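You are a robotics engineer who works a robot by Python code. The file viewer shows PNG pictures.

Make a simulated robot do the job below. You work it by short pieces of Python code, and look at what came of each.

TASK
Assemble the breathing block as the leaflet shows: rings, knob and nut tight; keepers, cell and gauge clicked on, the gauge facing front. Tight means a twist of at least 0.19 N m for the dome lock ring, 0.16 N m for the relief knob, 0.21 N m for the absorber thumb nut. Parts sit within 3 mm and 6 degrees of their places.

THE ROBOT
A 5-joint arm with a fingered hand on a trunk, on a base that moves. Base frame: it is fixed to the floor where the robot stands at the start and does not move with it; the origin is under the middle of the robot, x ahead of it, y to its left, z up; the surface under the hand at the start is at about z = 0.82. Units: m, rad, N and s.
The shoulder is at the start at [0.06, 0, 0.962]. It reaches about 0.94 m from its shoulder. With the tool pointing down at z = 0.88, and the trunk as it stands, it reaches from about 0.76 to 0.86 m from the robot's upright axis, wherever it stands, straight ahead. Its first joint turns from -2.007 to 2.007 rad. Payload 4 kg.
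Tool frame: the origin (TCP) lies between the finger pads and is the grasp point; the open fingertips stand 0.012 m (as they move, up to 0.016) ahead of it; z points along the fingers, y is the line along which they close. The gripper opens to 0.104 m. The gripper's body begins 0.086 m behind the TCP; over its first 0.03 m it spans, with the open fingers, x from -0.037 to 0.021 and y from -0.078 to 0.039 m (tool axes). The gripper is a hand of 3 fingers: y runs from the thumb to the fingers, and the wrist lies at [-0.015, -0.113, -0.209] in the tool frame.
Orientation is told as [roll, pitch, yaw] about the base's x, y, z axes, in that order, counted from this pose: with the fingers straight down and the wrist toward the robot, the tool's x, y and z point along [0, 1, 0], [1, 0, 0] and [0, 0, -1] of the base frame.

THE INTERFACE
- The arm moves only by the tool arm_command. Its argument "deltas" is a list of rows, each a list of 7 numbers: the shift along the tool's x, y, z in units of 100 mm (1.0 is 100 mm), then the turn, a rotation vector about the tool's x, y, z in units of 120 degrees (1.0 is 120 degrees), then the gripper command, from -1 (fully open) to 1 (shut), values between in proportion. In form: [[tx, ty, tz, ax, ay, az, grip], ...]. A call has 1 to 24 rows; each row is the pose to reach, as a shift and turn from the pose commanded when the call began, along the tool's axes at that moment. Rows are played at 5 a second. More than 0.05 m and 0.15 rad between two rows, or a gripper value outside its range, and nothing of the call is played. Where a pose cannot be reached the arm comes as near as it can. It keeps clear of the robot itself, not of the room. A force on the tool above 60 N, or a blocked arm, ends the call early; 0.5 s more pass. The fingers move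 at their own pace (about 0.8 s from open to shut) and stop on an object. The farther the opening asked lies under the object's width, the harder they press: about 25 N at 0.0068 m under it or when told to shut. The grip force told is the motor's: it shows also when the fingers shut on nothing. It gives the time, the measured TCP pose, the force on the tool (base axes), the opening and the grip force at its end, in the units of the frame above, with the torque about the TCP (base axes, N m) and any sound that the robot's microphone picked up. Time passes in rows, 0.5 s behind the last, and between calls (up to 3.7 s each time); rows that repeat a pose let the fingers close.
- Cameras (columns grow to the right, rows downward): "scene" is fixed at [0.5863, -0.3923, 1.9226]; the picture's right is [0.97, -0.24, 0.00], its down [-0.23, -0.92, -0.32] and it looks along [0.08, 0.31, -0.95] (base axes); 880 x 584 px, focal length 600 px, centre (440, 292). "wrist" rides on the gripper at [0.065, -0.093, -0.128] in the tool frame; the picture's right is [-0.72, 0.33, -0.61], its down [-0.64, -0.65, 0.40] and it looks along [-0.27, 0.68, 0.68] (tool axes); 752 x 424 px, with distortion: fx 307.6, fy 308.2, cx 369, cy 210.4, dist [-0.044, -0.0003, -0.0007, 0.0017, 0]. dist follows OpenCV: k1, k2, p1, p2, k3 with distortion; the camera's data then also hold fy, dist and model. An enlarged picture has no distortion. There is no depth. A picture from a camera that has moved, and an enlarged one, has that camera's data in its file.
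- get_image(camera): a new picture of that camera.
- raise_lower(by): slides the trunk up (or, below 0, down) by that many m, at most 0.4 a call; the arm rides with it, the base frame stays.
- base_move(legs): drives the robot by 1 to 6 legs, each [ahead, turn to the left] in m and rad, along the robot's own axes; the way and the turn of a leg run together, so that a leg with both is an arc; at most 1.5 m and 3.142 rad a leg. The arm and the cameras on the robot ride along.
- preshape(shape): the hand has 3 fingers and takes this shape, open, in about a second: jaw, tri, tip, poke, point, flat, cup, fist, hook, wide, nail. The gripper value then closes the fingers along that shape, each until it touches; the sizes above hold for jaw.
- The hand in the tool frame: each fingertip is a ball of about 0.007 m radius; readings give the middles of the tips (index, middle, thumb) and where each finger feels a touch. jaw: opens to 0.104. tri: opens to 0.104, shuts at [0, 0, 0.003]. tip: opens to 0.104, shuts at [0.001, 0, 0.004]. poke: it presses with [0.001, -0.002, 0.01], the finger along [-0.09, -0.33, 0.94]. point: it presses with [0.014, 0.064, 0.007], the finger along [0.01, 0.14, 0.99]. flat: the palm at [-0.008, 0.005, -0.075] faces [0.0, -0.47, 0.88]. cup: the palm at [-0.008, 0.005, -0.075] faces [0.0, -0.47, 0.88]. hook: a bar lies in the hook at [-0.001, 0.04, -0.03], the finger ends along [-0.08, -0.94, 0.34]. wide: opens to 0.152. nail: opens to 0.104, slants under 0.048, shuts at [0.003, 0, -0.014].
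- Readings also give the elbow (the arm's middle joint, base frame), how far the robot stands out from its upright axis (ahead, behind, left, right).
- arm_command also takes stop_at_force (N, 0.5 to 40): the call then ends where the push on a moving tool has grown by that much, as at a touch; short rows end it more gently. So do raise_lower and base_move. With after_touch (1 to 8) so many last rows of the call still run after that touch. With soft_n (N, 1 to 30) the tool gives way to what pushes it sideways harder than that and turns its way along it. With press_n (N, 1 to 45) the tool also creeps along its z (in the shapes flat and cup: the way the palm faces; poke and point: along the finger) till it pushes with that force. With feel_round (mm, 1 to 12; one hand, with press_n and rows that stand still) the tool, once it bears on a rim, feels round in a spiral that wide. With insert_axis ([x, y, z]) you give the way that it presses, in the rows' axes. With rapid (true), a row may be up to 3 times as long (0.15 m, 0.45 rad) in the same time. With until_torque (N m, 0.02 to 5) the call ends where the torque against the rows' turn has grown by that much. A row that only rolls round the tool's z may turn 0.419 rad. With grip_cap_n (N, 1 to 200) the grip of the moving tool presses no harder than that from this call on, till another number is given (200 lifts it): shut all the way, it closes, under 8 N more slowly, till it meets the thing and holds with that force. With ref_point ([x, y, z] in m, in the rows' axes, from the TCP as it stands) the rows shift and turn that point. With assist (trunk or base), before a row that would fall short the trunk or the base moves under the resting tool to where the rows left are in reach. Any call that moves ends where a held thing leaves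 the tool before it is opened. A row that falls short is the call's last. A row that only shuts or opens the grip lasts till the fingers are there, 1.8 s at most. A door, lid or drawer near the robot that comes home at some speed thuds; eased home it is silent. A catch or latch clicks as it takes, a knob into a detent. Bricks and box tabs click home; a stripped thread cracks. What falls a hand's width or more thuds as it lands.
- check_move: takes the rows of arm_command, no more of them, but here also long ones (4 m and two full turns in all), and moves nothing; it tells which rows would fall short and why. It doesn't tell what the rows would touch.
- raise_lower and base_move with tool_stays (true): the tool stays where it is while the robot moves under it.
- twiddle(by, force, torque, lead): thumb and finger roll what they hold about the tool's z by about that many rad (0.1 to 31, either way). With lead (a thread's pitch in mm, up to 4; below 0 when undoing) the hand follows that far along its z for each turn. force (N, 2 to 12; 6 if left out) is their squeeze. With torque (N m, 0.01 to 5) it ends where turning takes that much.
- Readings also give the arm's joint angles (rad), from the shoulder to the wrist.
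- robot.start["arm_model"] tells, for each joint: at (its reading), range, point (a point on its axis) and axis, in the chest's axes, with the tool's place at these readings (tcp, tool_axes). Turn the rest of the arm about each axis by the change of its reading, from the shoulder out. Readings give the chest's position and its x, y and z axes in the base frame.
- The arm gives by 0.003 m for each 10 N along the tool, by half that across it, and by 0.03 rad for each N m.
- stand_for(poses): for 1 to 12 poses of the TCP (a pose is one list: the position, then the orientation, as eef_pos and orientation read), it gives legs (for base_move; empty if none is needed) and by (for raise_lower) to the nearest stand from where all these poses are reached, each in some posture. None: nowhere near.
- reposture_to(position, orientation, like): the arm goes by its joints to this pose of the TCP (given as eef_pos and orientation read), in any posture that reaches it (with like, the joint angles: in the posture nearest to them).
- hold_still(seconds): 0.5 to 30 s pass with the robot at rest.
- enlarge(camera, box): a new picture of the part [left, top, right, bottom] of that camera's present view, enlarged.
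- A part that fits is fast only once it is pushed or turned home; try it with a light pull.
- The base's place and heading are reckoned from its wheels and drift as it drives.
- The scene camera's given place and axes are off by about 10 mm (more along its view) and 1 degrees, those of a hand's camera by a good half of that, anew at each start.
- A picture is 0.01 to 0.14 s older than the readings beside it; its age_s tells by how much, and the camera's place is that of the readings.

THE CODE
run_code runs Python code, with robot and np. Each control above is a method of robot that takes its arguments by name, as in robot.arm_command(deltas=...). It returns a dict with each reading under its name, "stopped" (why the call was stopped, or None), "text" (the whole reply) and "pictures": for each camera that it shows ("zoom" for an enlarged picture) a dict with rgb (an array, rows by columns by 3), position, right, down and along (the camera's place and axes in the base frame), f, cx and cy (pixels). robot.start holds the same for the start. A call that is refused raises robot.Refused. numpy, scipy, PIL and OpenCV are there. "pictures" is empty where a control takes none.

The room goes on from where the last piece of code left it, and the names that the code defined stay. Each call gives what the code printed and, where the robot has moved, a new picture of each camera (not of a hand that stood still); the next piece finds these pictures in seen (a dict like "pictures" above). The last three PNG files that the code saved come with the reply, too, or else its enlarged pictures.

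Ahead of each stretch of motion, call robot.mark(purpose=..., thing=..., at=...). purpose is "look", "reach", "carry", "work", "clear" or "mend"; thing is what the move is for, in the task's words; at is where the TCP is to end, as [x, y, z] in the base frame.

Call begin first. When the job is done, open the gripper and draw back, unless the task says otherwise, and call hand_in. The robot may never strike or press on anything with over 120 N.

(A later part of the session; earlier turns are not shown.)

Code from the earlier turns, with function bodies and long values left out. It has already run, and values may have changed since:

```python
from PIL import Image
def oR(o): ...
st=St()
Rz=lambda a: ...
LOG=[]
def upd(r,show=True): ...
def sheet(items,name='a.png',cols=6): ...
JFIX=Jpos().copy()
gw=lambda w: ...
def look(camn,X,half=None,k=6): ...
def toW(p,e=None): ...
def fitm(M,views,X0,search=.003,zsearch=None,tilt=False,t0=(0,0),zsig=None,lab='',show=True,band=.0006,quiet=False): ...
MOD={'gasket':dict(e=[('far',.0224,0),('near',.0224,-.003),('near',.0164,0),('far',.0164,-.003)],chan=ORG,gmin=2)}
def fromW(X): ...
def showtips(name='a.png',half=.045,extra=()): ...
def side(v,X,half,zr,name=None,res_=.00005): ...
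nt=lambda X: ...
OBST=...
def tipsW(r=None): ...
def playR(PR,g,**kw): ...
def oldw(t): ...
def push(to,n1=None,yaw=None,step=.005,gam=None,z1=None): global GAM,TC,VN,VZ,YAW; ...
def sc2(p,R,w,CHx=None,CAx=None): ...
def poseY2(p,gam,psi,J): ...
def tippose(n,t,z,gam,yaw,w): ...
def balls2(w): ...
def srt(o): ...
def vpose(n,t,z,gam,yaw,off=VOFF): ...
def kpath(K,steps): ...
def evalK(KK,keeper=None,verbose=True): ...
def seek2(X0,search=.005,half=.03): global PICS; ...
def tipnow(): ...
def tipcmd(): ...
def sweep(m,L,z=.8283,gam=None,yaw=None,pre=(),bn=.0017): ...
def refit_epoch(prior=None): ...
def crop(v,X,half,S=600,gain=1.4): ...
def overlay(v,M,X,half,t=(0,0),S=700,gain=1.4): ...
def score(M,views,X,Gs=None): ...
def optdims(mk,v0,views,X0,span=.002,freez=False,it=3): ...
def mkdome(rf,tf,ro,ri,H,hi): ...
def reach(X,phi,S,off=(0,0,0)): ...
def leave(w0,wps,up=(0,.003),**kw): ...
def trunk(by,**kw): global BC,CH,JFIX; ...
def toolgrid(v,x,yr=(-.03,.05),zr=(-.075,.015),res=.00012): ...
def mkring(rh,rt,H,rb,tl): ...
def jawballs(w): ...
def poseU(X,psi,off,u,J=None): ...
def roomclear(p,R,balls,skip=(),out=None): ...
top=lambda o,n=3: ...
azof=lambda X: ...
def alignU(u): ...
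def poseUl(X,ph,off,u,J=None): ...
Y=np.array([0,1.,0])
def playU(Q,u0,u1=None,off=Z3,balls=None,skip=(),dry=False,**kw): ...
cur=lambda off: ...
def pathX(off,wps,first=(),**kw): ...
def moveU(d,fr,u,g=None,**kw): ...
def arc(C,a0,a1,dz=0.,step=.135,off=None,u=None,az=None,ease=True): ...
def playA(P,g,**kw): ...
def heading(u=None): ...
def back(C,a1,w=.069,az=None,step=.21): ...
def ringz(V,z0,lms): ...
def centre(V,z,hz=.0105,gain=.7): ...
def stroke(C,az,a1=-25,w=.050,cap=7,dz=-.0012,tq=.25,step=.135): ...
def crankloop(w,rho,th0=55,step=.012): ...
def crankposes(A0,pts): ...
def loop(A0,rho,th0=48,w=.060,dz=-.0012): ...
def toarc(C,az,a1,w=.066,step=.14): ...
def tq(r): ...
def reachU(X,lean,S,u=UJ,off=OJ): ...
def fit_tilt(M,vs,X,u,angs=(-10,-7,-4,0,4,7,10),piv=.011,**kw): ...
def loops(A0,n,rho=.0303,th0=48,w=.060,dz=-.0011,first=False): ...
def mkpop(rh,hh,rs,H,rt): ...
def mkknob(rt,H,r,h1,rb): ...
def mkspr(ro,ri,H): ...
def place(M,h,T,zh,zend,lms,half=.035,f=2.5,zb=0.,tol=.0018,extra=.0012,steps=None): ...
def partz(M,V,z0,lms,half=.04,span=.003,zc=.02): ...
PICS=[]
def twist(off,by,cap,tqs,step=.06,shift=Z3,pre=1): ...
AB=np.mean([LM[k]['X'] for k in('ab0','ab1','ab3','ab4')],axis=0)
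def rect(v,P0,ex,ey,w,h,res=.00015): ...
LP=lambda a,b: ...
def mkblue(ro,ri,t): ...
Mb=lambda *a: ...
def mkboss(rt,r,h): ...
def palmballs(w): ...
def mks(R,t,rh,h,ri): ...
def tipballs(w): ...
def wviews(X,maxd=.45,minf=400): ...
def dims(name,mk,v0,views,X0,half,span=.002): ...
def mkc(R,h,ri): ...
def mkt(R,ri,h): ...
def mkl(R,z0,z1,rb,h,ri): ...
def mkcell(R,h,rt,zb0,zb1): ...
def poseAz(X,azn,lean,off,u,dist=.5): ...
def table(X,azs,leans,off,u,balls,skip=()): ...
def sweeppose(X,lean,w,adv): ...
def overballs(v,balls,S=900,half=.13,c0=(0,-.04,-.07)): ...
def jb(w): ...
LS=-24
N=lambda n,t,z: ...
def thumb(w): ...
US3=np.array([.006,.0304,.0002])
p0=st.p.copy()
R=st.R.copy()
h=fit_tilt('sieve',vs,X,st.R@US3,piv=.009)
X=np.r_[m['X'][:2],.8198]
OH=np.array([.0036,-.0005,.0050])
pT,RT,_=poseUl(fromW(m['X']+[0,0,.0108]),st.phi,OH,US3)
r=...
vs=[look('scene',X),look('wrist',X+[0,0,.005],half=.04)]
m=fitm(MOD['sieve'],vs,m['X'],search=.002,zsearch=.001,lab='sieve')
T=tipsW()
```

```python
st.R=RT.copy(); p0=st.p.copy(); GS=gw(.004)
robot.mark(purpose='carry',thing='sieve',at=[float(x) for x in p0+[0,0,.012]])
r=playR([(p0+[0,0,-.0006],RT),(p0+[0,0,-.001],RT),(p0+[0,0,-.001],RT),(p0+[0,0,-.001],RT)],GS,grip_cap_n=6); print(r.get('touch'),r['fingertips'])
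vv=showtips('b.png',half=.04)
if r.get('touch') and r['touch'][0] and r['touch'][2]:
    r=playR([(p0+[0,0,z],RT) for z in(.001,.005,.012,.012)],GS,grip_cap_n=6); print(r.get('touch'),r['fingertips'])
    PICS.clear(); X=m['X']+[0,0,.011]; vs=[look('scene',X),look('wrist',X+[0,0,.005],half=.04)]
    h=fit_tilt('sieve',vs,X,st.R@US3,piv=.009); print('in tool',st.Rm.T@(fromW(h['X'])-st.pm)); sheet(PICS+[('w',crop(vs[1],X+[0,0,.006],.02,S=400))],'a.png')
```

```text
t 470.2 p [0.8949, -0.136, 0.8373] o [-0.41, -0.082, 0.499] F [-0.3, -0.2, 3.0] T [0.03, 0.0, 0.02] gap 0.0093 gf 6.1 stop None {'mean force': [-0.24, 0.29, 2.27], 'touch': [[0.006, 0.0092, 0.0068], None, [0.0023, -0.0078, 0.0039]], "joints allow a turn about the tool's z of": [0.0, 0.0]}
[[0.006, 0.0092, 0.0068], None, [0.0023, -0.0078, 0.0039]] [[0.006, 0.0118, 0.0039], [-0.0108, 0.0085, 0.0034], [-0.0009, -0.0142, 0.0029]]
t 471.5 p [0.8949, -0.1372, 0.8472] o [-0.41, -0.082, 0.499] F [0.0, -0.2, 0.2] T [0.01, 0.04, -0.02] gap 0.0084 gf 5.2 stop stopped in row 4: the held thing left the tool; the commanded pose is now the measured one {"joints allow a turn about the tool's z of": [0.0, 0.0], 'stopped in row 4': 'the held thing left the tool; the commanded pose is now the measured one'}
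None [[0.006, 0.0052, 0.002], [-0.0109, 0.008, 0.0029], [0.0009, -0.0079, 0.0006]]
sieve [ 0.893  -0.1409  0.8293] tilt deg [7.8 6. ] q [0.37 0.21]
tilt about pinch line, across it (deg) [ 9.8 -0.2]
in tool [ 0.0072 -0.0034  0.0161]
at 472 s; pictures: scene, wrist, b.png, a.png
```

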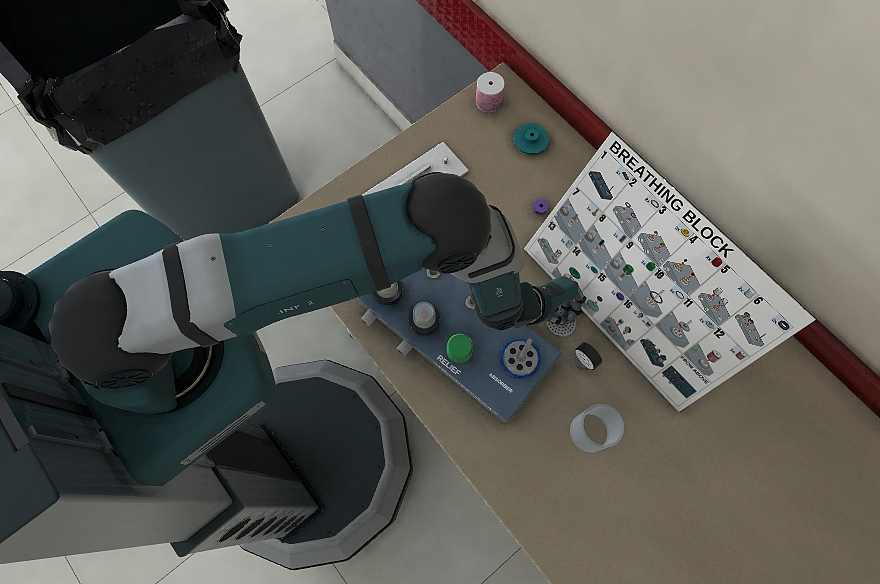

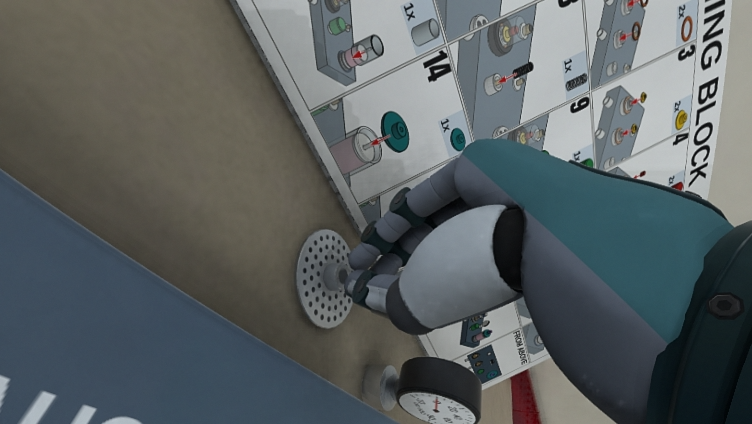

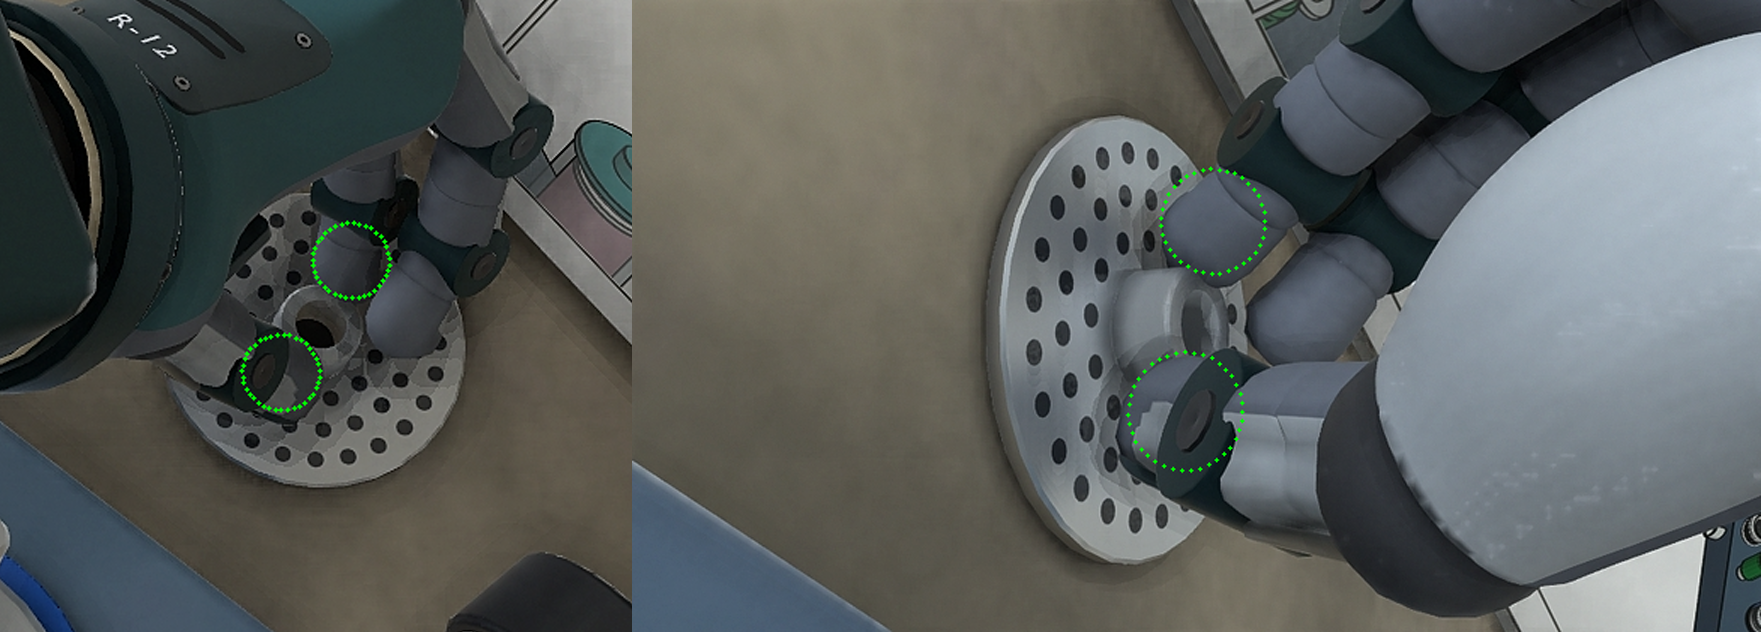

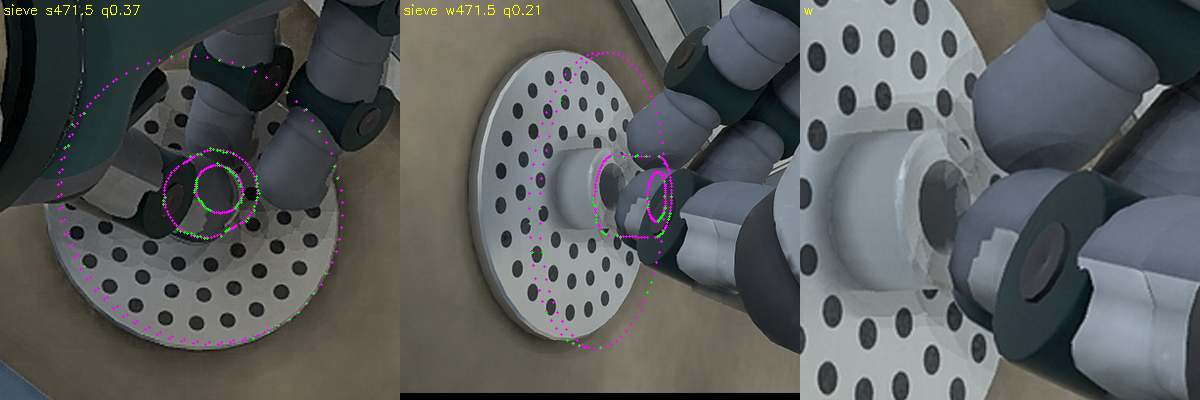

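```python
print([r_['t'] for r_ in LOG if r_.get('shape')=='nail'])
PICS.clear(); m=fitm(MOD['sieve'],vs,np.r_[m['X'][:2],.82],search=.004,zsearch=.001,lab='sieve'); SV2=m['X'].copy(); print(nt(SV2))
def nailballs(w):
    h=w/2
    return [('itip',(.003,h+.007,-.010),.007),('i2',(.004,h+.021,-.020),.009),('i3',(.006,h*.6+.04,-.045),.010),('mpip',(-.012,.033,-.04),.012),('mtip',(-.012,.0,-.034),.009),('mmid',(-.012,.016,-.033),.010),
      ('ttip',(.002,-h-.008,-.010),.008),('t2',(0,-h-.024,-.024),.011),('t3',(0,-h*.45-.037,-.05),.014)]+[b for b in jb(w) if b[0] in('t4','ring','blk','wrist','cam','p1','p2','icp','mcp') or b[0].startswith('pr')]
ON=np.array([.003,0,-.003])
for lean in(0,10,20):
    print('lean',lean)
    for n_ in(.745,.76,.775):
        s=''
        for t_ in(-.49,-.46,-.44,-.42,-.40,-.38,-.36,-.34,-.30):
            p,R,_=poseUl(N(n_,t_,.8225),np.radians(lean),ON,Y); k=top(roomclear(p,R,nailballs(.028),('sieve','table')),1)[0]; s+=f'{k[0]*1e3:4.0f} {k[1][:5]:5s}{k[2][:4]:4s}|'
        print(n_,s)
for lean in(0,5,10,15,20,25):
    s=''
    for z in(.8825,.90,.91,.92,.93,.94):
        p,R,_=poseUl(fromW(np.r_[AB[:2],z]),np.radians(lean),ON,Y); k=top(roomclear(p,R,[b for b in nailballs(.016) if b[0] not in('itip','ttip')],('boss','blue')),1)[0]; s+=f'{k[0]*1e3:4.0f} {k[1][:5]:5s}{k[2][:4]:4s}|'
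    print('place lean',lean,s)
```

```text
[]
sieve [ 0.8937 -0.1397  0.8199] tilt deg [-0. -0.] q [0.27 0.52]
[ 0.7617 -0.4879  0.8199]
lean 0
0.745  -11 rod  blk |   1 blockt3  |   4 blockt3  |   7 blockt3  |  10 blockt3  |  14 blockt3  |  17 blockt3  |  20 blockt4  |  25 blockt4  |
0.76   -1 rod  blk |  15 blockt3  |  15 leafli3  |  14 leafli3  |  14 leafli2  |  14 leafli3  |  14 leafli3  |  13 leafli3  |  25 leaflmpip|
0.775    3 leafli3  |   2 leafli2  |   2 leafli3  |   1 leafli3  |   1 leafli3  |   1 leafli3  |   1 leafli3  |   0 leafli3  |  13 leaflmpip|
lean 10
0.745  -20 rod  blk |   1 blockt3  |   4 blockt3  |   7 blockt3  |  10 blockt3  |  13 blockt4  |  15 blockt4  |  17 blockt4  |  22 blockt4  |
0.76  -11 rod  blk |   8 rod  blk |  16 blockt4  |  18 blockt4  |  18 leafli2  |  18 leafli2  |  17 leafli2  |  17 leafli2  |  18 leafli3  |
0.775    1 rod  blk |   7 leafli2  |   6 leafli2  |   6 leafli2  |   5 leafli2  |   5 leafli2  |   4 leafli2  |   4 leafli2  |   6 leafli3  |
lean 20
0.745  -20 rod  blk |  -0 blockt3  |   3 blockt4  |   3 blockt4  |   5 blockt4  |   6 blockt4  |   8 blockt4  |  10 blockt4  |  15 blockt4  |
0.76  -20 rod  blk |   4 rod  blk |   9 blockt4  |  11 blockt4  |  14 blockt4  |  16 blockt4  |  19 blockt4  |  21 leafli2  |  20 leafli2  |
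0.775  -11 rod  blk |   8 rod  blk |  12 leafli2  |  11 leafli2  |  10 leafli2  |  10 leafli2  |   9 leafli2  |   8 leafli2  |   8 leafli2  |
place lean 0  -24 rod  p1  | -24 rod  p1  | -16 rod  p1  |  -6 rod  p1  |   2 rod  mtip|   2 rod  mtip|
place lean 5  -16 rod  p1  | -16 rod  p1  | -13 rod  p1  |  -5 rod  p1  |   4 rod  p1  |   5 rod  mtip|
place lean 10   -8 rod  p1  |  -8 rod  p1  |  -7 rod  p1  |  -1 rod  p1  |   6 rod  p1  |   7 rod  mtip|
place lean 15   -0 rod  p1  |  -0 rod  p1  |   0 rod  p1  |   4 rod  p1  |  10 rod  p1  |  10 rod  mtip|
place lean 20    7 rod  p1  |   7 rod  p1  |   7 rod  p1  |   9 rod  p1  |  12 rod  mtip|  12 rod  mtip|
place lean 25   14 rod  mtip|  14 rod  mtip|  14 rod  mtip|  14 rod  mtip|  14 rod  mtip|  14 rod  mtip|
at 472 s; pictures: none, as the robot has not moved
```

```python
for r_ in LOG:
    if r_['t']<100 and r_.get('touch'):
        R=oR(r_['orientation']); dn=R.T@[0,0,-1]; s=''
        for k in(0,2):
            if r_['touch'][k] is not None:
                d=np.array(r_['touch'][k])-r_['fingertips'][k]; s+=f" {'it'[k//2]}: {np.round(np.array(r_['touch'][k])*1e3,1)} rel {np.round(d*1e3,1)} depth {d@dn*1e3:.1f} z {r_['eef_pos'][2]-np.array(r_['touch'][k])@dn:.4f} |"
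        print(r_['t'],r_['shape'],np.round(np.degrees(r_['orientation'][:2])),'z',r_['eef_pos'][2],'gap',r_['finger_gap'],'gf',r_['gripper_force'],'Fz',r_['force'][2],s,(r_['stopped'] or '')[:40])
print()
for r_ in LOG:
    if r_['t']>459 and r_.get('touch'):
        R=oR(r_['orientation']); dn=R.T@[0,0,-1]; s=''
        for k in(0,2):
            if r_['touch'][k] is not None:
                d=np.array(r_['touch'][k])-r_['fingertips'][k]; s+=f" {'it'[k//2]}: {np.round(np.array(r_['touch'][k])*1e3,1)} rel {np.round(d*1e3,1)} depth {d@dn*1e3:.1f} z {r_['eef_pos'][2]-np.array(r_['touch'][k])@dn:.4f} |"
        print(r_['t'],r_['shape'],np.round(np.degrees(r_['orientation'][:2])),'z',r_['eef_pos'][2],'gap',r_['finger_gap'],'gf',r_['gripper_force'],'Fz',r_['force'][2],s)
v=look('wrist',SV2+[0,0,.006],half=.02); Image.fromarray(side(v,SV2,.032,(.812,.845),res_=.00004)).save('a.png')
```

```text
20.3 tip [-32.   0.] z 0.8392 gap 0.0408 gf 6.0 Fz 0.2  i: [-1.5 21.7  4. ] rel [-1.5 -4.6 -0.1] depth -0.9 z 0.8366 | t: [  0.  -22.6   2.7] rel [ 0.5  6.  -1.3] depth -0.8 z 0.8369 | 
23.4 tip [-32.   0.] z 0.8994 gap 0.0398 gf 3.0 Fz -0.6  i: [-0.8 20.7  5.7] rel [-0.8 -5.6  1.6] depth 0.9 z 0.8949 | t: [ -2.2 -24.5   3.8] rel [-1.7  4.1 -0.2] depth -1.1 z 0.8974 | 
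25.1 tip [-32.   0.] z 0.8867 gap 0.0388 gf 3.3 Fz 0.4  i: [-1.1 21.7  5.7] rel [-1.1 -4.6  1.6] depth 0.8 z 0.8824 | t: [ -2.7 -23.    4.6] rel [-2.2  5.6  0.6] depth -0.6 z 0.8842 | 
31.4 tip [-32.   0.] z 0.8392 gap 0.0397 gf 6.0 Fz 0.1  i: [ 1.2 20.   2.5] rel [ 0.8 -4.6 -1.1] depth -0.5 z 0.8364 | t: [ -1.  -24.1   2.8] rel [-0.8  5.9  0.1] depth -0.3 z 0.8374 | 
34.9 tip [-32.  -0.] z 0.9006 gap 0.0382 gf 6.7 Fz -0.9  i: [ 0.6 20.5  4.1] rel [ 0.2 -4.1  0.5] depth 0.5 z 0.8968 | t: [ -1.  -24.1   3.5] rel [-0.8  5.9  0.8] depth 0.2 z 0.8981 | 
36.4 tip [-32.  -0.] z 0.8884 gap 0.0379 gf 5.4 Fz 0.4  i: [-0.4 20.   4.7] rel [-0.8 -4.6  1.1] depth 0.5 z 0.8847 | t: [ -1.6 -24.3   3. ] rel [ 0.4  5.2 -0.2] depth 0.0 z 0.8867 | 
46.6 tip [-18.  -0.] z 0.8351 gap 0.0052 gf 3.0 Fz 1.0  i: [0.3 4.4 6.9] rel [-1.2 -3.5  2.8] depth 2.3 z 0.8284 | t: [-2.  -8.6  4.1] rel [-2.4  6.4  1.4] depth 0.6 z 0.8318 | 
50.4 tip [-18.  -0.] z 0.9285 gap 0.0075 gf 3.0 Fz 0.2  i: [0.1 1.9 4.1] rel [-0.7 -4.7 -0.4] depth -0.6 z 0.9246 | t: [-1.5 -9.1  3.5] rel [-2.3  5.2  0.7] depth -0.0 z 0.9256 | 
52.3 tip [-18.   0.] z 0.9087 gap 0.0075 gf 3.0 Fz 0.3  i: [0.9 3.7 4.6] rel [ 0.1 -2.9  0.1] depth 0.1 z 0.9040 | t: [-0.8 -8.7  4.7] rel [-1.6  5.6  1.9] depth 1.3 z 0.9045 | 
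62.8 tip [-9. -0.] z 0.8346 gap 0.0093 gf 5.0 Fz 0.8  i: [0.5 5.6 6. ] rel [-0.5 -4.   2.4] depth 2.3 z 0.8286 | t: [ 1.4 -6.9  4.8] rel [1.6 5.5 1.8] depth 2.0 z 0.8296 | 
68.0 tip [-9. -0.] z 0.8338 gap 0.0098 gf 4.6 Fz 1.0  i: [0.2 6.6 6.1] rel [-1.1 -3.   2.9] depth 2.7 z 0.8277 | t: [-0.1 -7.9  2.3] rel [0.  5.6 0.6] depth 0.6 z 0.8315 | 
73.0 tip [-9. -0.] z 0.9294 gap 0.0097 gf 2.7 Fz 0.7  i: [0.  4.9 3.5] rel [-1.3 -4.7  0.3] depth 0.1 z 0.9259 | t: [ 0.2 -6.8  2.7] rel [-0.1  6.  -0.4] depth -0.4 z 0.9267 | 
73.9 tip [-9. -0.] z 0.9254 gap 0.0097 gf 3.4 Fz 0.8  i: [0.  4.  3.4] rel [-1.3 -5.6  0.2] depth 0.0 z 0.9220 | t: [-0.1 -7.1  3.5] rel [-0.4  5.7  0.4] depth 0.3 z 0.9219 | 
75.4 tip [-9. -0.] z 0.9083 gap 0.0097 gf 2.6 Fz 0.8  i: [-0.1  5.1  3.8] rel [-1.4 -4.5  0.6] depth 0.4 z 0.9046 | t: [ 0.  -6.8  2.6] rel [-0.3  6.  -0.5] depth -0.6 z 0.9057 | 
81.9 tip [-14.  -0.] z 0.8322 gap 0.0306 gf 0.1 Fz 0.0  t: [  3.  -26.8  12. ] rel [ 2.3 -3.9  8.7] depth 9.0 z 0.8198 | stopped in row 5: the force on the tool 
82.7 tip [-14.  -0.] z 0.8322 gap 0.0216 gf 0.0 Fz 1.4  i: [ 3.3 17.3 11.8] rel [4.  1.1 8.5] depth 9.2 z 0.8200 | t: [  4.  -20.8  12.6] rel [ 3.8 -3.4  9.9] depth 10.5 z 0.8189 | 
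83.8 tip [-14.  -0.] z 0.8342 gap 0.0098 gf 3.3 Fz -0.3  i: [0.1 6.1 4.4] rel [-1.1 -5.2  0.8] depth 0.5 z 0.8299 | t: [-0.8 -7.3  2.9] rel [-0.5  5.9  0. ] depth -0.1 z 0.8316 | 
86.8 tip [-14.   0.] z 0.9276 gap 0.0085 gf 3.5 Fz -0.4  i: [0.  5.9 3.7] rel [-1.2 -5.4  0.1] depth -0.2 z 0.9240 | t: [-1.4 -7.   2.9] rel [-1.1  6.2  0. ] depth -0.3 z 0.9251 | 
87.5 tip [-14.   0.] z 0.9261 gap 0.0085 gf 2.6 Fz -0.7  i: [0.1 6.4 4.2] rel [-1.1 -4.9  0.6] depth 0.3 z 0.9220 | t: [-1.3 -6.8  3. ] rel [-1.   6.4  0.1] depth -0.1 z 0.9235 | 
89.7 tip [-14.   0.] z 0.9194 gap 0.0114 gf 3.9 Fz 0.1  i: [0.  5.4 3.6] rel [-1.3 -4.5 -1.1] depth -1.4 z 0.9159 | t: [ 0.2 -7.1  3.2] rel [-0.6  5.5  2. ] depth 1.8 z 0.9162 | stopped in row 7: the force on the tool 
91.1 tip [-14.   0.] z 0.921 gap 0.0073 gf 4.1 Fz -0.1  i: [-0.4  4.7  4.9] rel [-1.7 -5.2  0.2] depth -0.2 z 0.9163 | t: [ 0.2 -7.3  2.2] rel [ 0.7  5.1 -0.2] depth -0.0 z 0.9188 | stopped in row 4: the force on the tool 

460.0 jaw [-23.  -6.] z 0.8393 gap 0.0585 gf 0.0 Fz 1.1  t: [  4.  -42.6  11.7] rel [ 4.2 -5.7  7.9] depth 9.5 z 0.8224 |
462.7 jaw [-24.  -2.] z 0.8364 gap 0.0192 gf 5.2 Fz 1.8  i: [ 9.9 14.4 11.2] rel [ 4.6 -0.6  8. ] depth 9.2 z 0.8227 | t: [ 3.7 -7.4  4.5] rel [4.  5.4 2.9] depth 4.1 z 0.8305 |
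463.8 jaw [-23.  -5.] z 0.8371 gap 0.0213 gf 0.2 Fz 3.1  t: [  2.8 -22.6  11.6] rel [ 3.2 -3.8  8.8] depth 9.6 z 0.8235 |
465.1 jaw [-23.  -5.] z 0.8373 gap 0.0105 gf 2.8 Fz 2.1  i: [5.9 8.8 6.1] rel [ 0.3 -4.3  1.5] depth 1.8 z 0.8301 | t: [ 2.  -7.7  4.2] rel [2.6 7.  1.6] depth 1.9 z 0.8320 |
468.3 jaw [-23.  -5.] z 0.8374 gap 0.0219 gf 0.1 Fz 0.2  t: [  3.7 -21.7  11.6] rel [ 3.6 -2.8  8. ] depth 9.0 z 0.8236 |
470.2 jaw [-23.  -5.] z 0.8373 gap 0.0093 gf 6.1 Fz 3.0  i: [6.  9.2 6.8] rel [ 0.  -2.6  2.9] depth 2.9 z 0.8295 | t: [ 2.3 -7.8  3.9] rel [3.2 6.4 1. ] depth 1.7 z 0.8322 |
at 472 s; pictures: a.png
```

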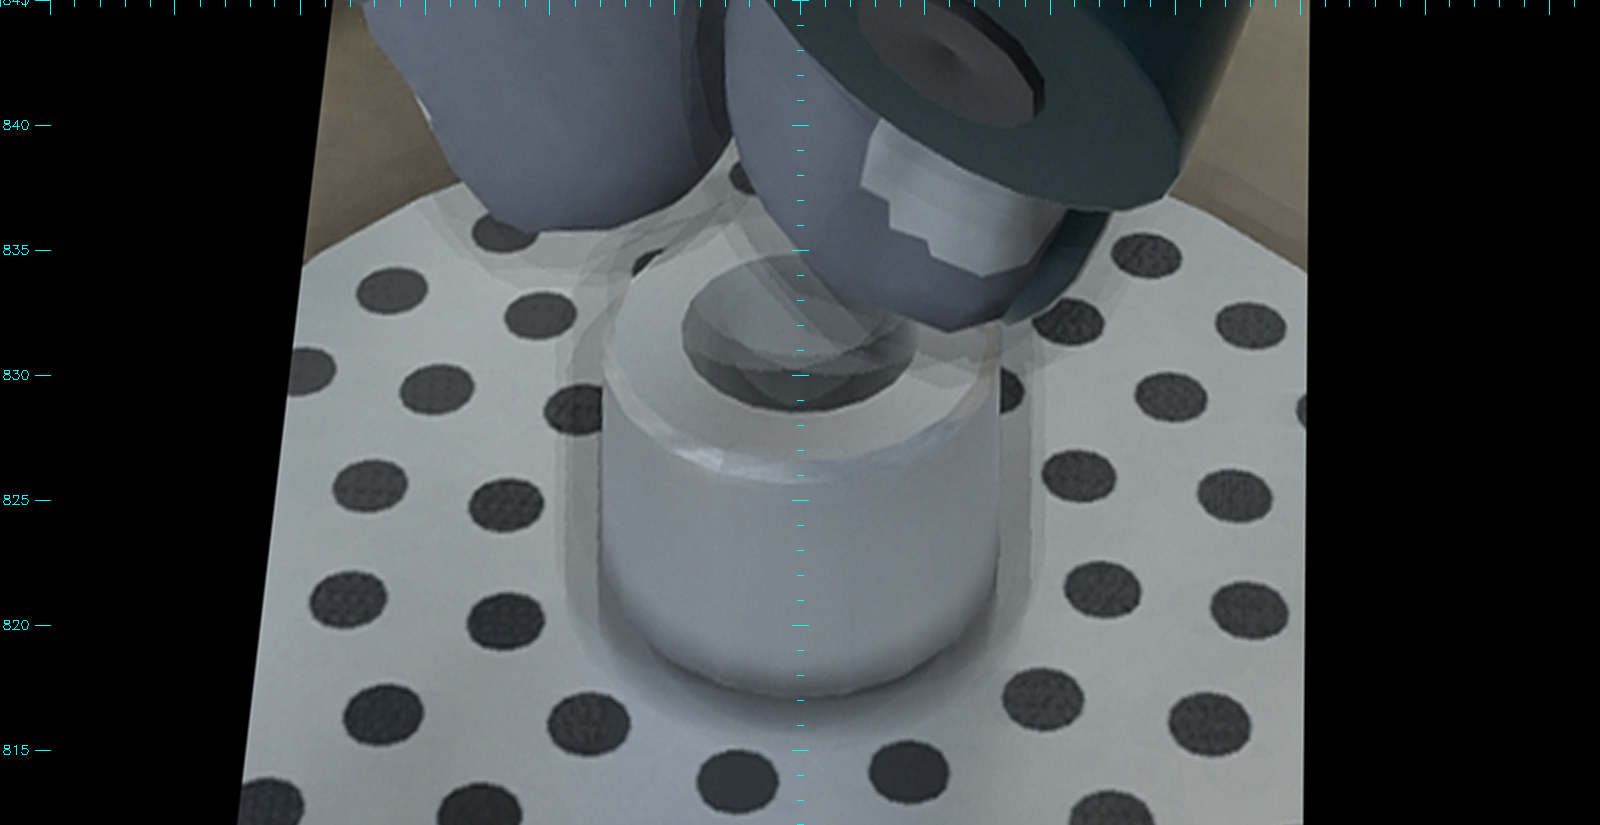

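```python
st.R=RT.copy(); st.phi=np.radians(LS); wv_=.0075
OV=np.array([.003,-.0005,.0035]); UV=np.array([.006,.023,.0002])
e=RT@np.array([.006,.023,0]); e[2]=0; e/=np.linalg.norm(e); ax=np.array([-e[1],e[0],0])
H0=fromW(SV2); H1=N(.7615,-.428,.82); ztip=(np.r_[0,0,.8386]+RT@OV)[2]; print(ztip,cur(OV))
az0=np.arctan2(*(H0-JFIX)[1::-1]); az1=np.arctan2(*(H1-JFIX)[1::-1]); ax1=Rz(az1-az0)@ax
P0=np.r_[(H0-ax*.0205)[:2],ztip]; P1=np.r_[(H0-ax*.011)[:2],ztip]; P2=np.r_[(H1-ax1*.0105)[:2],ztip]
c0=cur(OV); K=[c0*.6+.4*P0*[1,1,0]+[0,0,.4*c0[2]+.002],np.r_[P0[:2],c0[2]-.001],P0+[0,0,.003],P0,P1]+[P1+(P2-P1)*a for a in(.12,.28,.46,.64,.8,.93,1)]
Q=[(X,st.phi,gw(wv_)) for X in K]
PR=playU(Q,US3,off=OV,balls=jb,skip=('sieve',),dry=True)
for X,(p,R) in zip(K,PR): print(np.round(nt(toW(X)[0]),4),top(roomclear(p,R,jb(wv_),('sieve','table')),3))
```

```text
0.834166695203409 [ 0.8941 -0.1361  0.8428]
12 rows, clear [(0.002, 'rod', 'blk'), (0.015, 'gport', 'cam'), (0.017, 'block', 't3'), (0.02, 'table', 't2')]
[ 0.7646 -0.4954  0.8448] [(0.009, 'rod', 'blk'), (0.021, 'block', 't3'), (0.029, 'gport', 'cam')]
[ 0.7679 -0.5074  0.8418] [(0.002, 'rod', 'blk'), (0.02, 'block', 't3'), (0.026, 'gauge', 'ttip')]
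[ 0.7679 -0.5074  0.8372] [(0.002, 'rod', 'blk'), (0.019, 'block', 't3'), (0.026, 'gauge', 'ttip')]
[ 0.7679 -0.5074  0.8342] [(0.002, 'rod', 'blk'), (0.018, 'block', 't3'), (0.026, 'gauge', 'ttip')]
[ 0.7651 -0.4983  0.8342] [(0.007, 'rod', 'blk'), (0.017, 'block', 't3'), (0.021, 'gport', 'cam')]
[ 0.7651 -0.4911  0.8342] [(0.012, 'rod', 'blk'), (0.018, 'block', 't3'), (0.018, 'gport', 'cam')]
[ 0.7652 -0.4813  0.8342] [(0.016, 'gport', 'cam'), (0.019, 'block', 't3'), (0.019, 'rod', 'blk')]
[ 0.7653 -0.4704  0.8342] [(0.015, 'gport', 'cam'), (0.02, 'block', 't4'), (0.027, 'rod', 'blk')]
[ 0.7654 -0.4595  0.8342] [(0.015, 'gport', 'cam'), (0.021, 'block', 't4'), (0.03, 'leaflet', 'itip')]
[ 0.7655 -0.4498  0.8342] [(0.015, 'gport', 'cam'), (0.022, 'block', 't4'), (0.03, 'leaflet', 'itip')]
[ 0.7656 -0.4419  0.8342] [(0.017, 'gport', 'cam'), (0.022, 'block', 't4'), (0.03, 'leaflet', 'itip')]
[ 0.7657 -0.4376  0.8342] [(0.018, 'gport', 'cam'), (0.023, 'block', 't4'), (0.03, 'leaflet', 'itip')]
at 472 s; pictures: none, as the robot has not moved
```

```python
def vaxis(X,lean):
    p,R,_=poseUl(X,np.radians(lean),OV,US3); e=R@np.array([.006,.023,0]); e[2]=0; e/=np.linalg.norm(e); return np.array([-e[1],e[0],0])
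ax=vaxis(H0,-29); ax1=vaxis(H1,-20)
P0=np.r_[(H0-ax*.0195)[:2],ztip]; P1=np.r_[(H0-ax*.011)[:2],ztip]; P2=np.r_[(H1-ax1*.0105)[:2],ztip]
K=[(np.r_[(c0*.55+.45*P0)[:2],c0[2]+.002],-26.5),(np.r_[P0[:2],c0[2]-.001],-29),(P0+[0,0,.0025],-29),(P0,-29),(P1,-29)]+[(P1+(P2-P1)*a,-29+9*a) for a in(.12,.28,.46,.64,.8,.93,1)]
Q=[(X,np.radians(l),gw(wv_)) for X,l in K]
PR=playU(Q,US3,off=OV,balls=jb,skip=('sieve',),dry=True); o={}
for p,R in PR: roomclear(p,R,jb(wv_),('sieve','table'),o)
print(top(o,4))
if top(o,1)[0][0]>=.006:
    robot.mark(purpose='mend',thing='sieve',at=[float(x) for x in PR[-1][0]])
    r=playU(Q,US3,off=OV,grip_cap_n=3)
    PICS.clear(); X=toW(H1)[0]; vs=[look('scene',X),look('wrist',X+[0,0,.005],half=.045)]; MOD['sieve']=mks(.0285,.0029,.0079,.0119,.0047)
    m=fitm(MOD['sieve'],vs,X,search=.008,zsearch=.001,lab='sieve'); print(nt(m['X'])); sheet(PICS,'a.png')
```

```text
12 rows, clear [(0.005, 'rod', 'blk'), (0.009, 'gport', 'cam'), (0.014, 'block', 't4'), (0.019, 'table', 't2')]
[(0.005, 'rod', 'blk'), (0.009, 'gport', 'cam'), (0.014, 'block', 't4'), (0.026, 'blue', 't4')]
at 472 s; pictures: none, as the robot has not moved
```

```python
robot.mark(purpose='mend',thing='sieve',at=[float(x) for x in PR[-1][0]])
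r=playU(Q,US3,off=OV,grip_cap_n=3)
PICS.clear(); X=toW(H1)[0]; vs=[look('scene',X),look('wrist',X+[0,0,.005],half=.045)]; MOD['sieve']=mks(.0285,.0029,.0079,.0119,.0047)
m=fitm(MOD['sieve'],vs,X,search=.008,zsearch=.001,lab='sieve'); print(nt(m['X'])); sheet(PICS,'a.png')
```

```text
t 474.4 p [0.8761, -0.092, 0.8375] o [-0.343, -0.073, 0.517] F [-1.3, 0.9, 1.2] T [-0.02, 0.04, 0.02] gap 0.0056 gf 0.1 stop None {"joints allow a turn about the tool's z of": [0.0, 0.0]}
   read-cmd mm [-1.3 -0.9 -1. ]
   touch None 
sieve [ 0.8695 -0.0866  0.8208] tilt deg [0. 0.] q [0.31 0.48]
[ 0.761  -0.4295  0.8208]
at 474 s; pictures: scene, wrist, a.png
```

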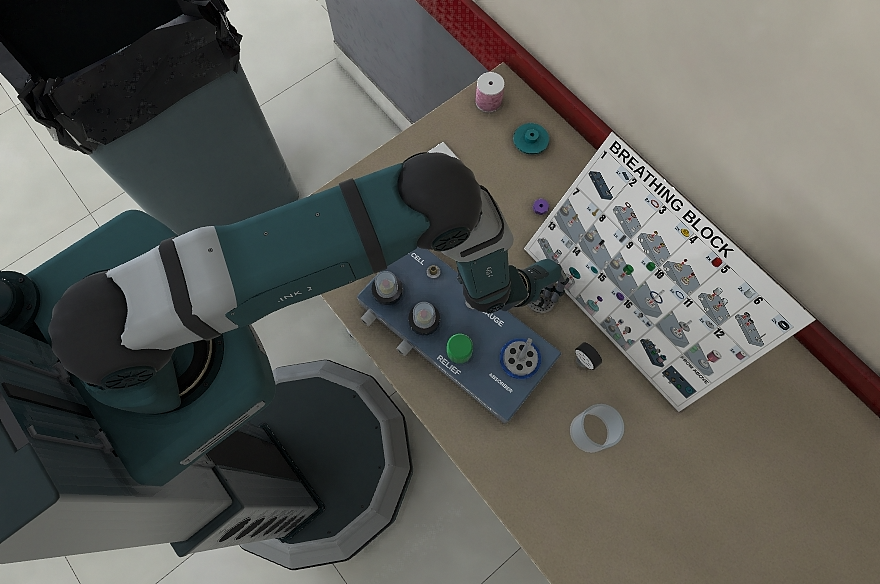

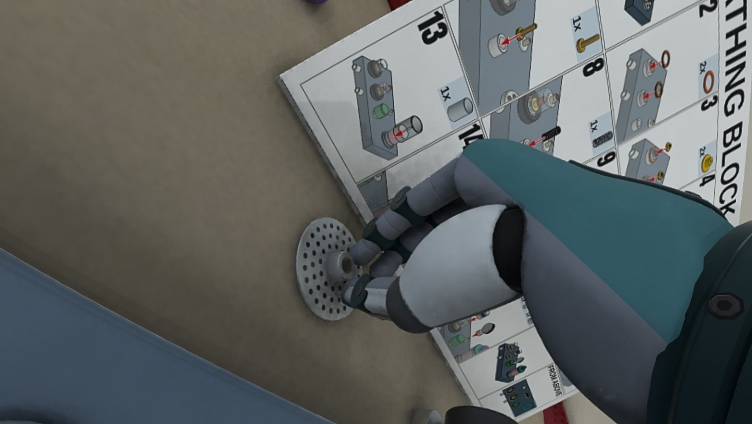

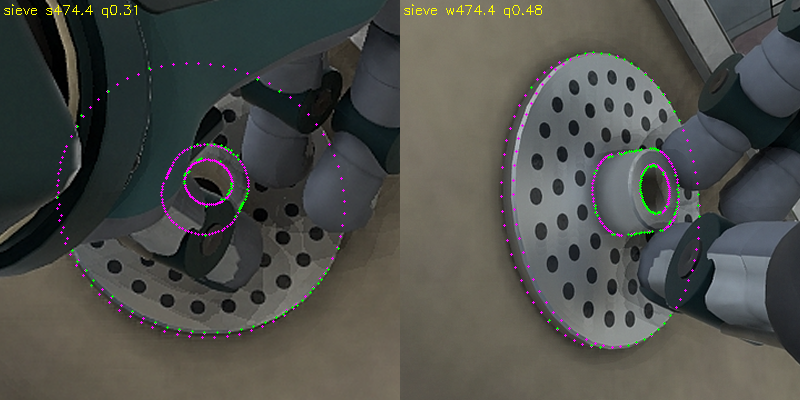

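```python
MOD['sieve']=mks(.0285,.0021,.0079,.0118,.0047); m=fitm(MOD['sieve'],vs,m['X'],search=.002,zsearch=.001,lab='sieve',show=False); SV3=np.r_[m['X'][:2],.82]; OBST['sieve']=(SV3.copy(),.0285,.832)
LN=6
Xh=fromW(SV3)+[0,0,.075]
Q=pathX(OV,[(cur(OV)+[0,0,.022]-ax1*.002,-16,None),(Xh,LN,None)],first=(.004,),vmax=.024)
PR=playU(Q,US3,Y,off=OV,balls=jb,skip=('sieve',),dry=True); print(top(roomclear(*PR[-1],jb(.104)),4))
robot.mark(purpose='reach',thing='sieve',at=[float(x) for x in fromW(SV3)+[0,0,.025]])
r=playU(Q,US3,Y,off=OV)
r=upd(robot.preshape(shape='nail')); st.g=-1.; print(r['fingertips'])
X0=cur(ON); X1=fromW(SV3)+[0,0,.030]
Q=[(X0+(X1-X0)*a,st.phi,gw(w)) for a,w in((0,.07),(.08,.04),(.3,.028),(.6,.028),(.88,.028),(1,.028))]
r=playU(Q,Y,off=ON,grip_cap_n=5); print(r['fingertips'])
PICS.clear(); vs=[look('scene',SV3),look('wrist',SV3+[0,0,.005],half=.045)]; m=fitm(MOD['sieve'],vs[1:],SV3,search=.004,zsearch=.002,zsig=.02,lab='sieve')
vv=showtips('a.png',half=.04); sheet(PICS,'b.png'); print(tipsW())
```

```text
sieve [ 0.8694 -0.0866  0.821 ] tilt deg [ 0. -0.] q [0.29 0.53]
10 rows, clear [(0.024, 'table', 't2'), (0.029, 'block', 't3'), (0.031, 'gport', 'cam'), (0.031, 'leaflet', 'itip')]
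[(0.025, 'leaflet', 'itip'), (0.028, 'block', 'ttip'), (0.057, 'rod', 'ring'), (0.063, 'sieve', 'ttip')]
t 476.9 p [0.8695, -0.0874, 0.8981] o [0.105, 0.003, -0.048] F [0.3, 0.3, -0.2] T [-0.02, 0.0, 0.0] gap 0.0062 gf 0.1 stop None {"joints allow a turn about the tool's z of": [0.0, 0.0]}
   read-cmd mm [ 0.1 -0.2 -0.1]
   touch None 
t 477.8 p [0.869, -0.0873, 0.8979] o [0.105, 0.004, -0.044] F [-0.1, 0.0, 0.1] T [-0.01, 0.01, 0.02] gap 0.0939 gf 0.1 stop None {}
[[0.0003, 0.0551, 0.0027], [-0.0093, -0.0038, -0.0457], [0.0002, -0.0546, 0.0026]]
t 480.2 p [0.8689, -0.0862, 0.8471] o [0.105, 0.004, -0.044] F [-0.4, -0.9, 0.6] T [-0.01, 0.0, -0.02] gap 0.0293 gf 0.1 stop None {"joints allow a turn about the tool's z of": [0.0, 0.0]}
   read-cmd mm [-0.1  0.3  0.4]
   touch None 
[[0.002, 0.0193, -0.0139], [-0.0089, -0.0037, -0.0481], [0.0022, -0.024, -0.0155]]
sieve [ 0.8691 -0.0847  0.8207] tilt deg [ 0. -0.] q [0.64]
[[ 0.8886 -0.0894  0.8611]
 [ 0.865  -0.1027  0.894 ]
 [ 0.8453 -0.0872  0.8628]]
at 480 s; pictures: scene, wrist, a.png, b.png
```

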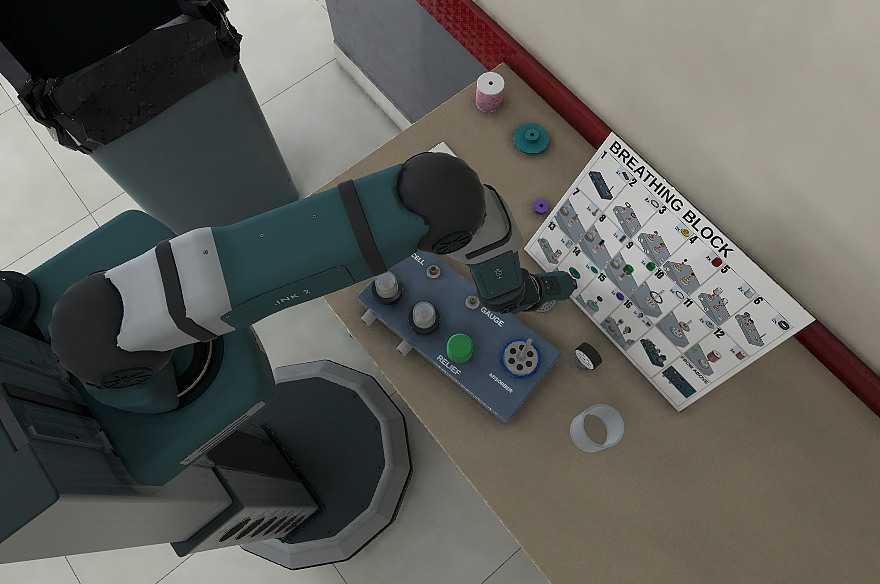

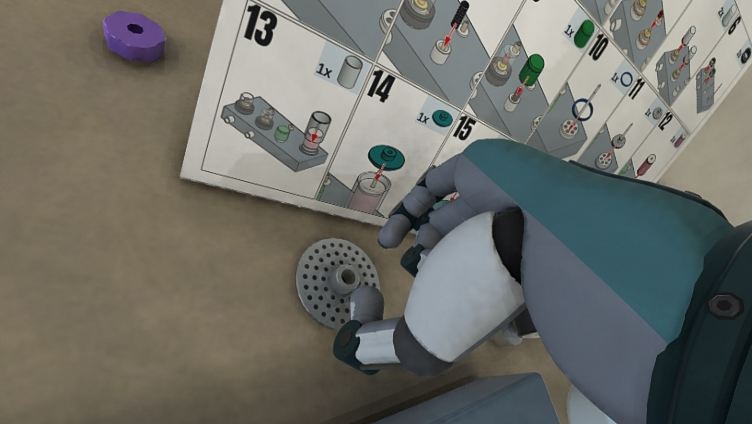

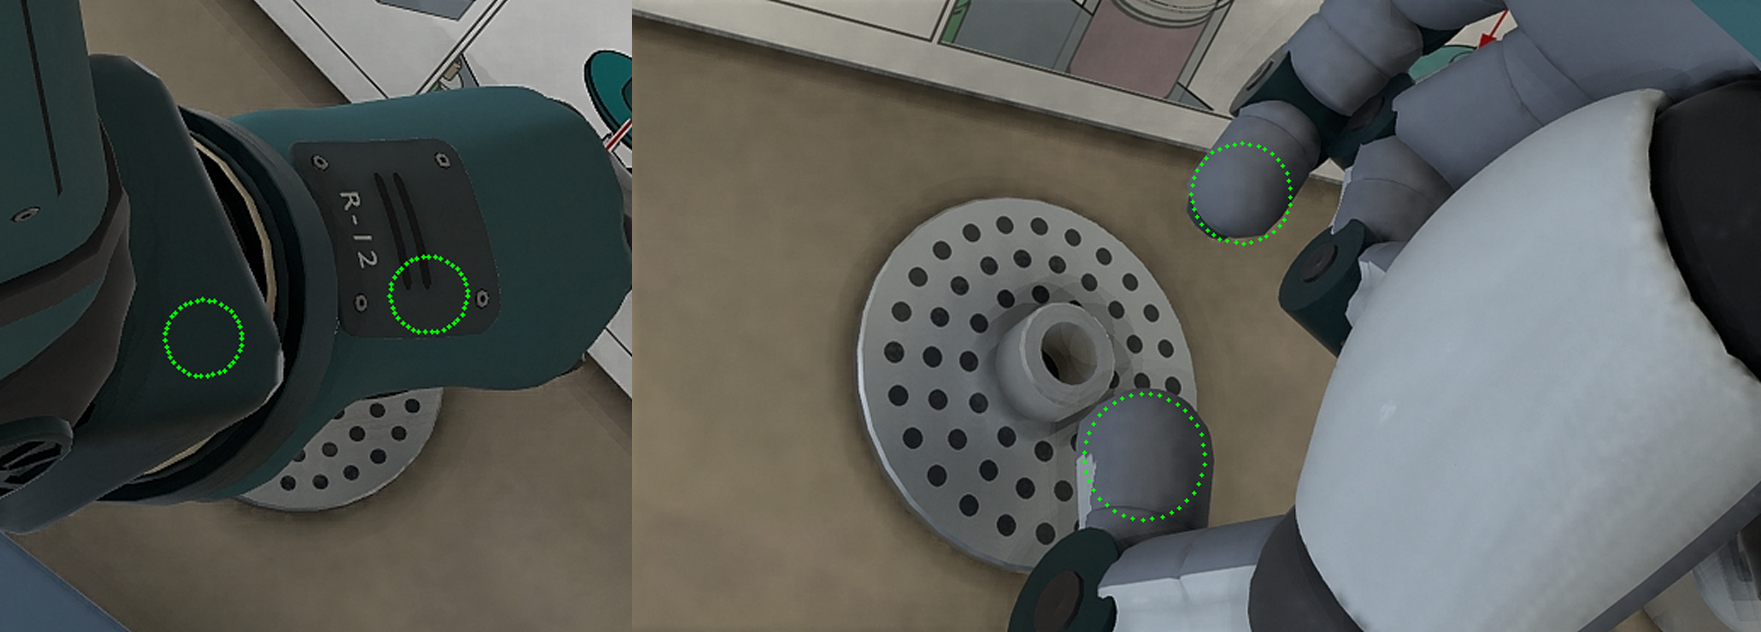

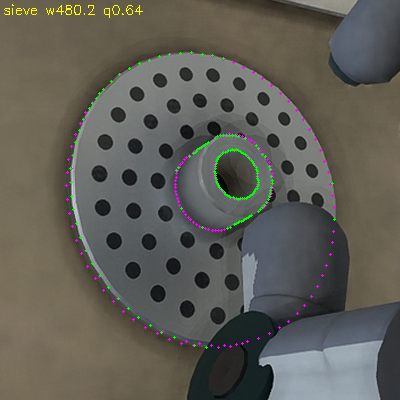

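```python
vnut480=look('wrist',OBST['nut'][0]-[0,0,.008],half=.025)
ON=np.array([.0026,-.0013,-.006]); d=fromW(m['X']+[0,0,.0021])-(st.pm+st.Rm@ON); print(d*1e3)
X0=cur(ON); robot.mark(purpose='reach',thing='sieve',at=[float(x) for x in st.p+d])
Q=[(X0+d*[a,a,b],st.phi,st.g) for a,b in((.6,.2),(1,.5),(1,.75),(1,.9),(1,.97),(1,1.03),(1,1.08))]
r=playU(Q,Y,off=ON,stop_at_force=2.5); print(r['fingertips'])
PICS.clear(); vs=[look('wrist',SV3+[0,0,.005],half=.045)]; m=fitm(MOD['sieve'],vs,m['X'],search=.003,zsearch=.002,zsig=.02,lab='sieve')
T=tipsW(); print(T,'mid - hub',((T[0]+T[2])/2-m['X'])*1e3,st.Rm.T@(fromW(m['X']+[0,0,.0021])-st.pm)); vv=showtips('a.png',half=.03)
```

```text
[  1.0158   2.2349 -30.5113]
t 482.7 p [0.8694, -0.0859, 0.8154] o [0.108, 0.004, -0.042] F [-0.5, 0.0, 1.1] T [0.0, 0.02, 0.02] gap 0.0283 gf 0.1 stop stopped in row 7: the force on the tool changed by as much as was asked; the commanded pose now lies on the row's line, as far along as the tool got {'touch': [None, None, [-0.003, -0.0237, -0.0081]], "joints allow a turn about the tool's z of": [0.0, 0.0], 'stopped in row 7': "the force on the tool changed by as much as was asked; the commanded pose now lies on the row's line, as far along as the tool got"}
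   touch [None, None, [-0.003, -0.0237, -0.0081]] 
[[0.0024, 0.021, -0.0138], [-0.009, -0.0043, -0.0474], [0.0025, -0.0216, -0.0145]]
sieve [ 0.8699 -0.0837  0.8194] tilt deg [0. 0.] q [0.59]
[[ 0.8908 -0.0888  0.8293]
 [ 0.8649 -0.1025  0.8616]
 [ 0.8482 -0.0867  0.8302]] mid - hub [-0.3574 -4.0127 10.3028] [ 0.0056 -0.0001 -0.0056]
at 483 s; pictures: scene, wrist, a.png
```

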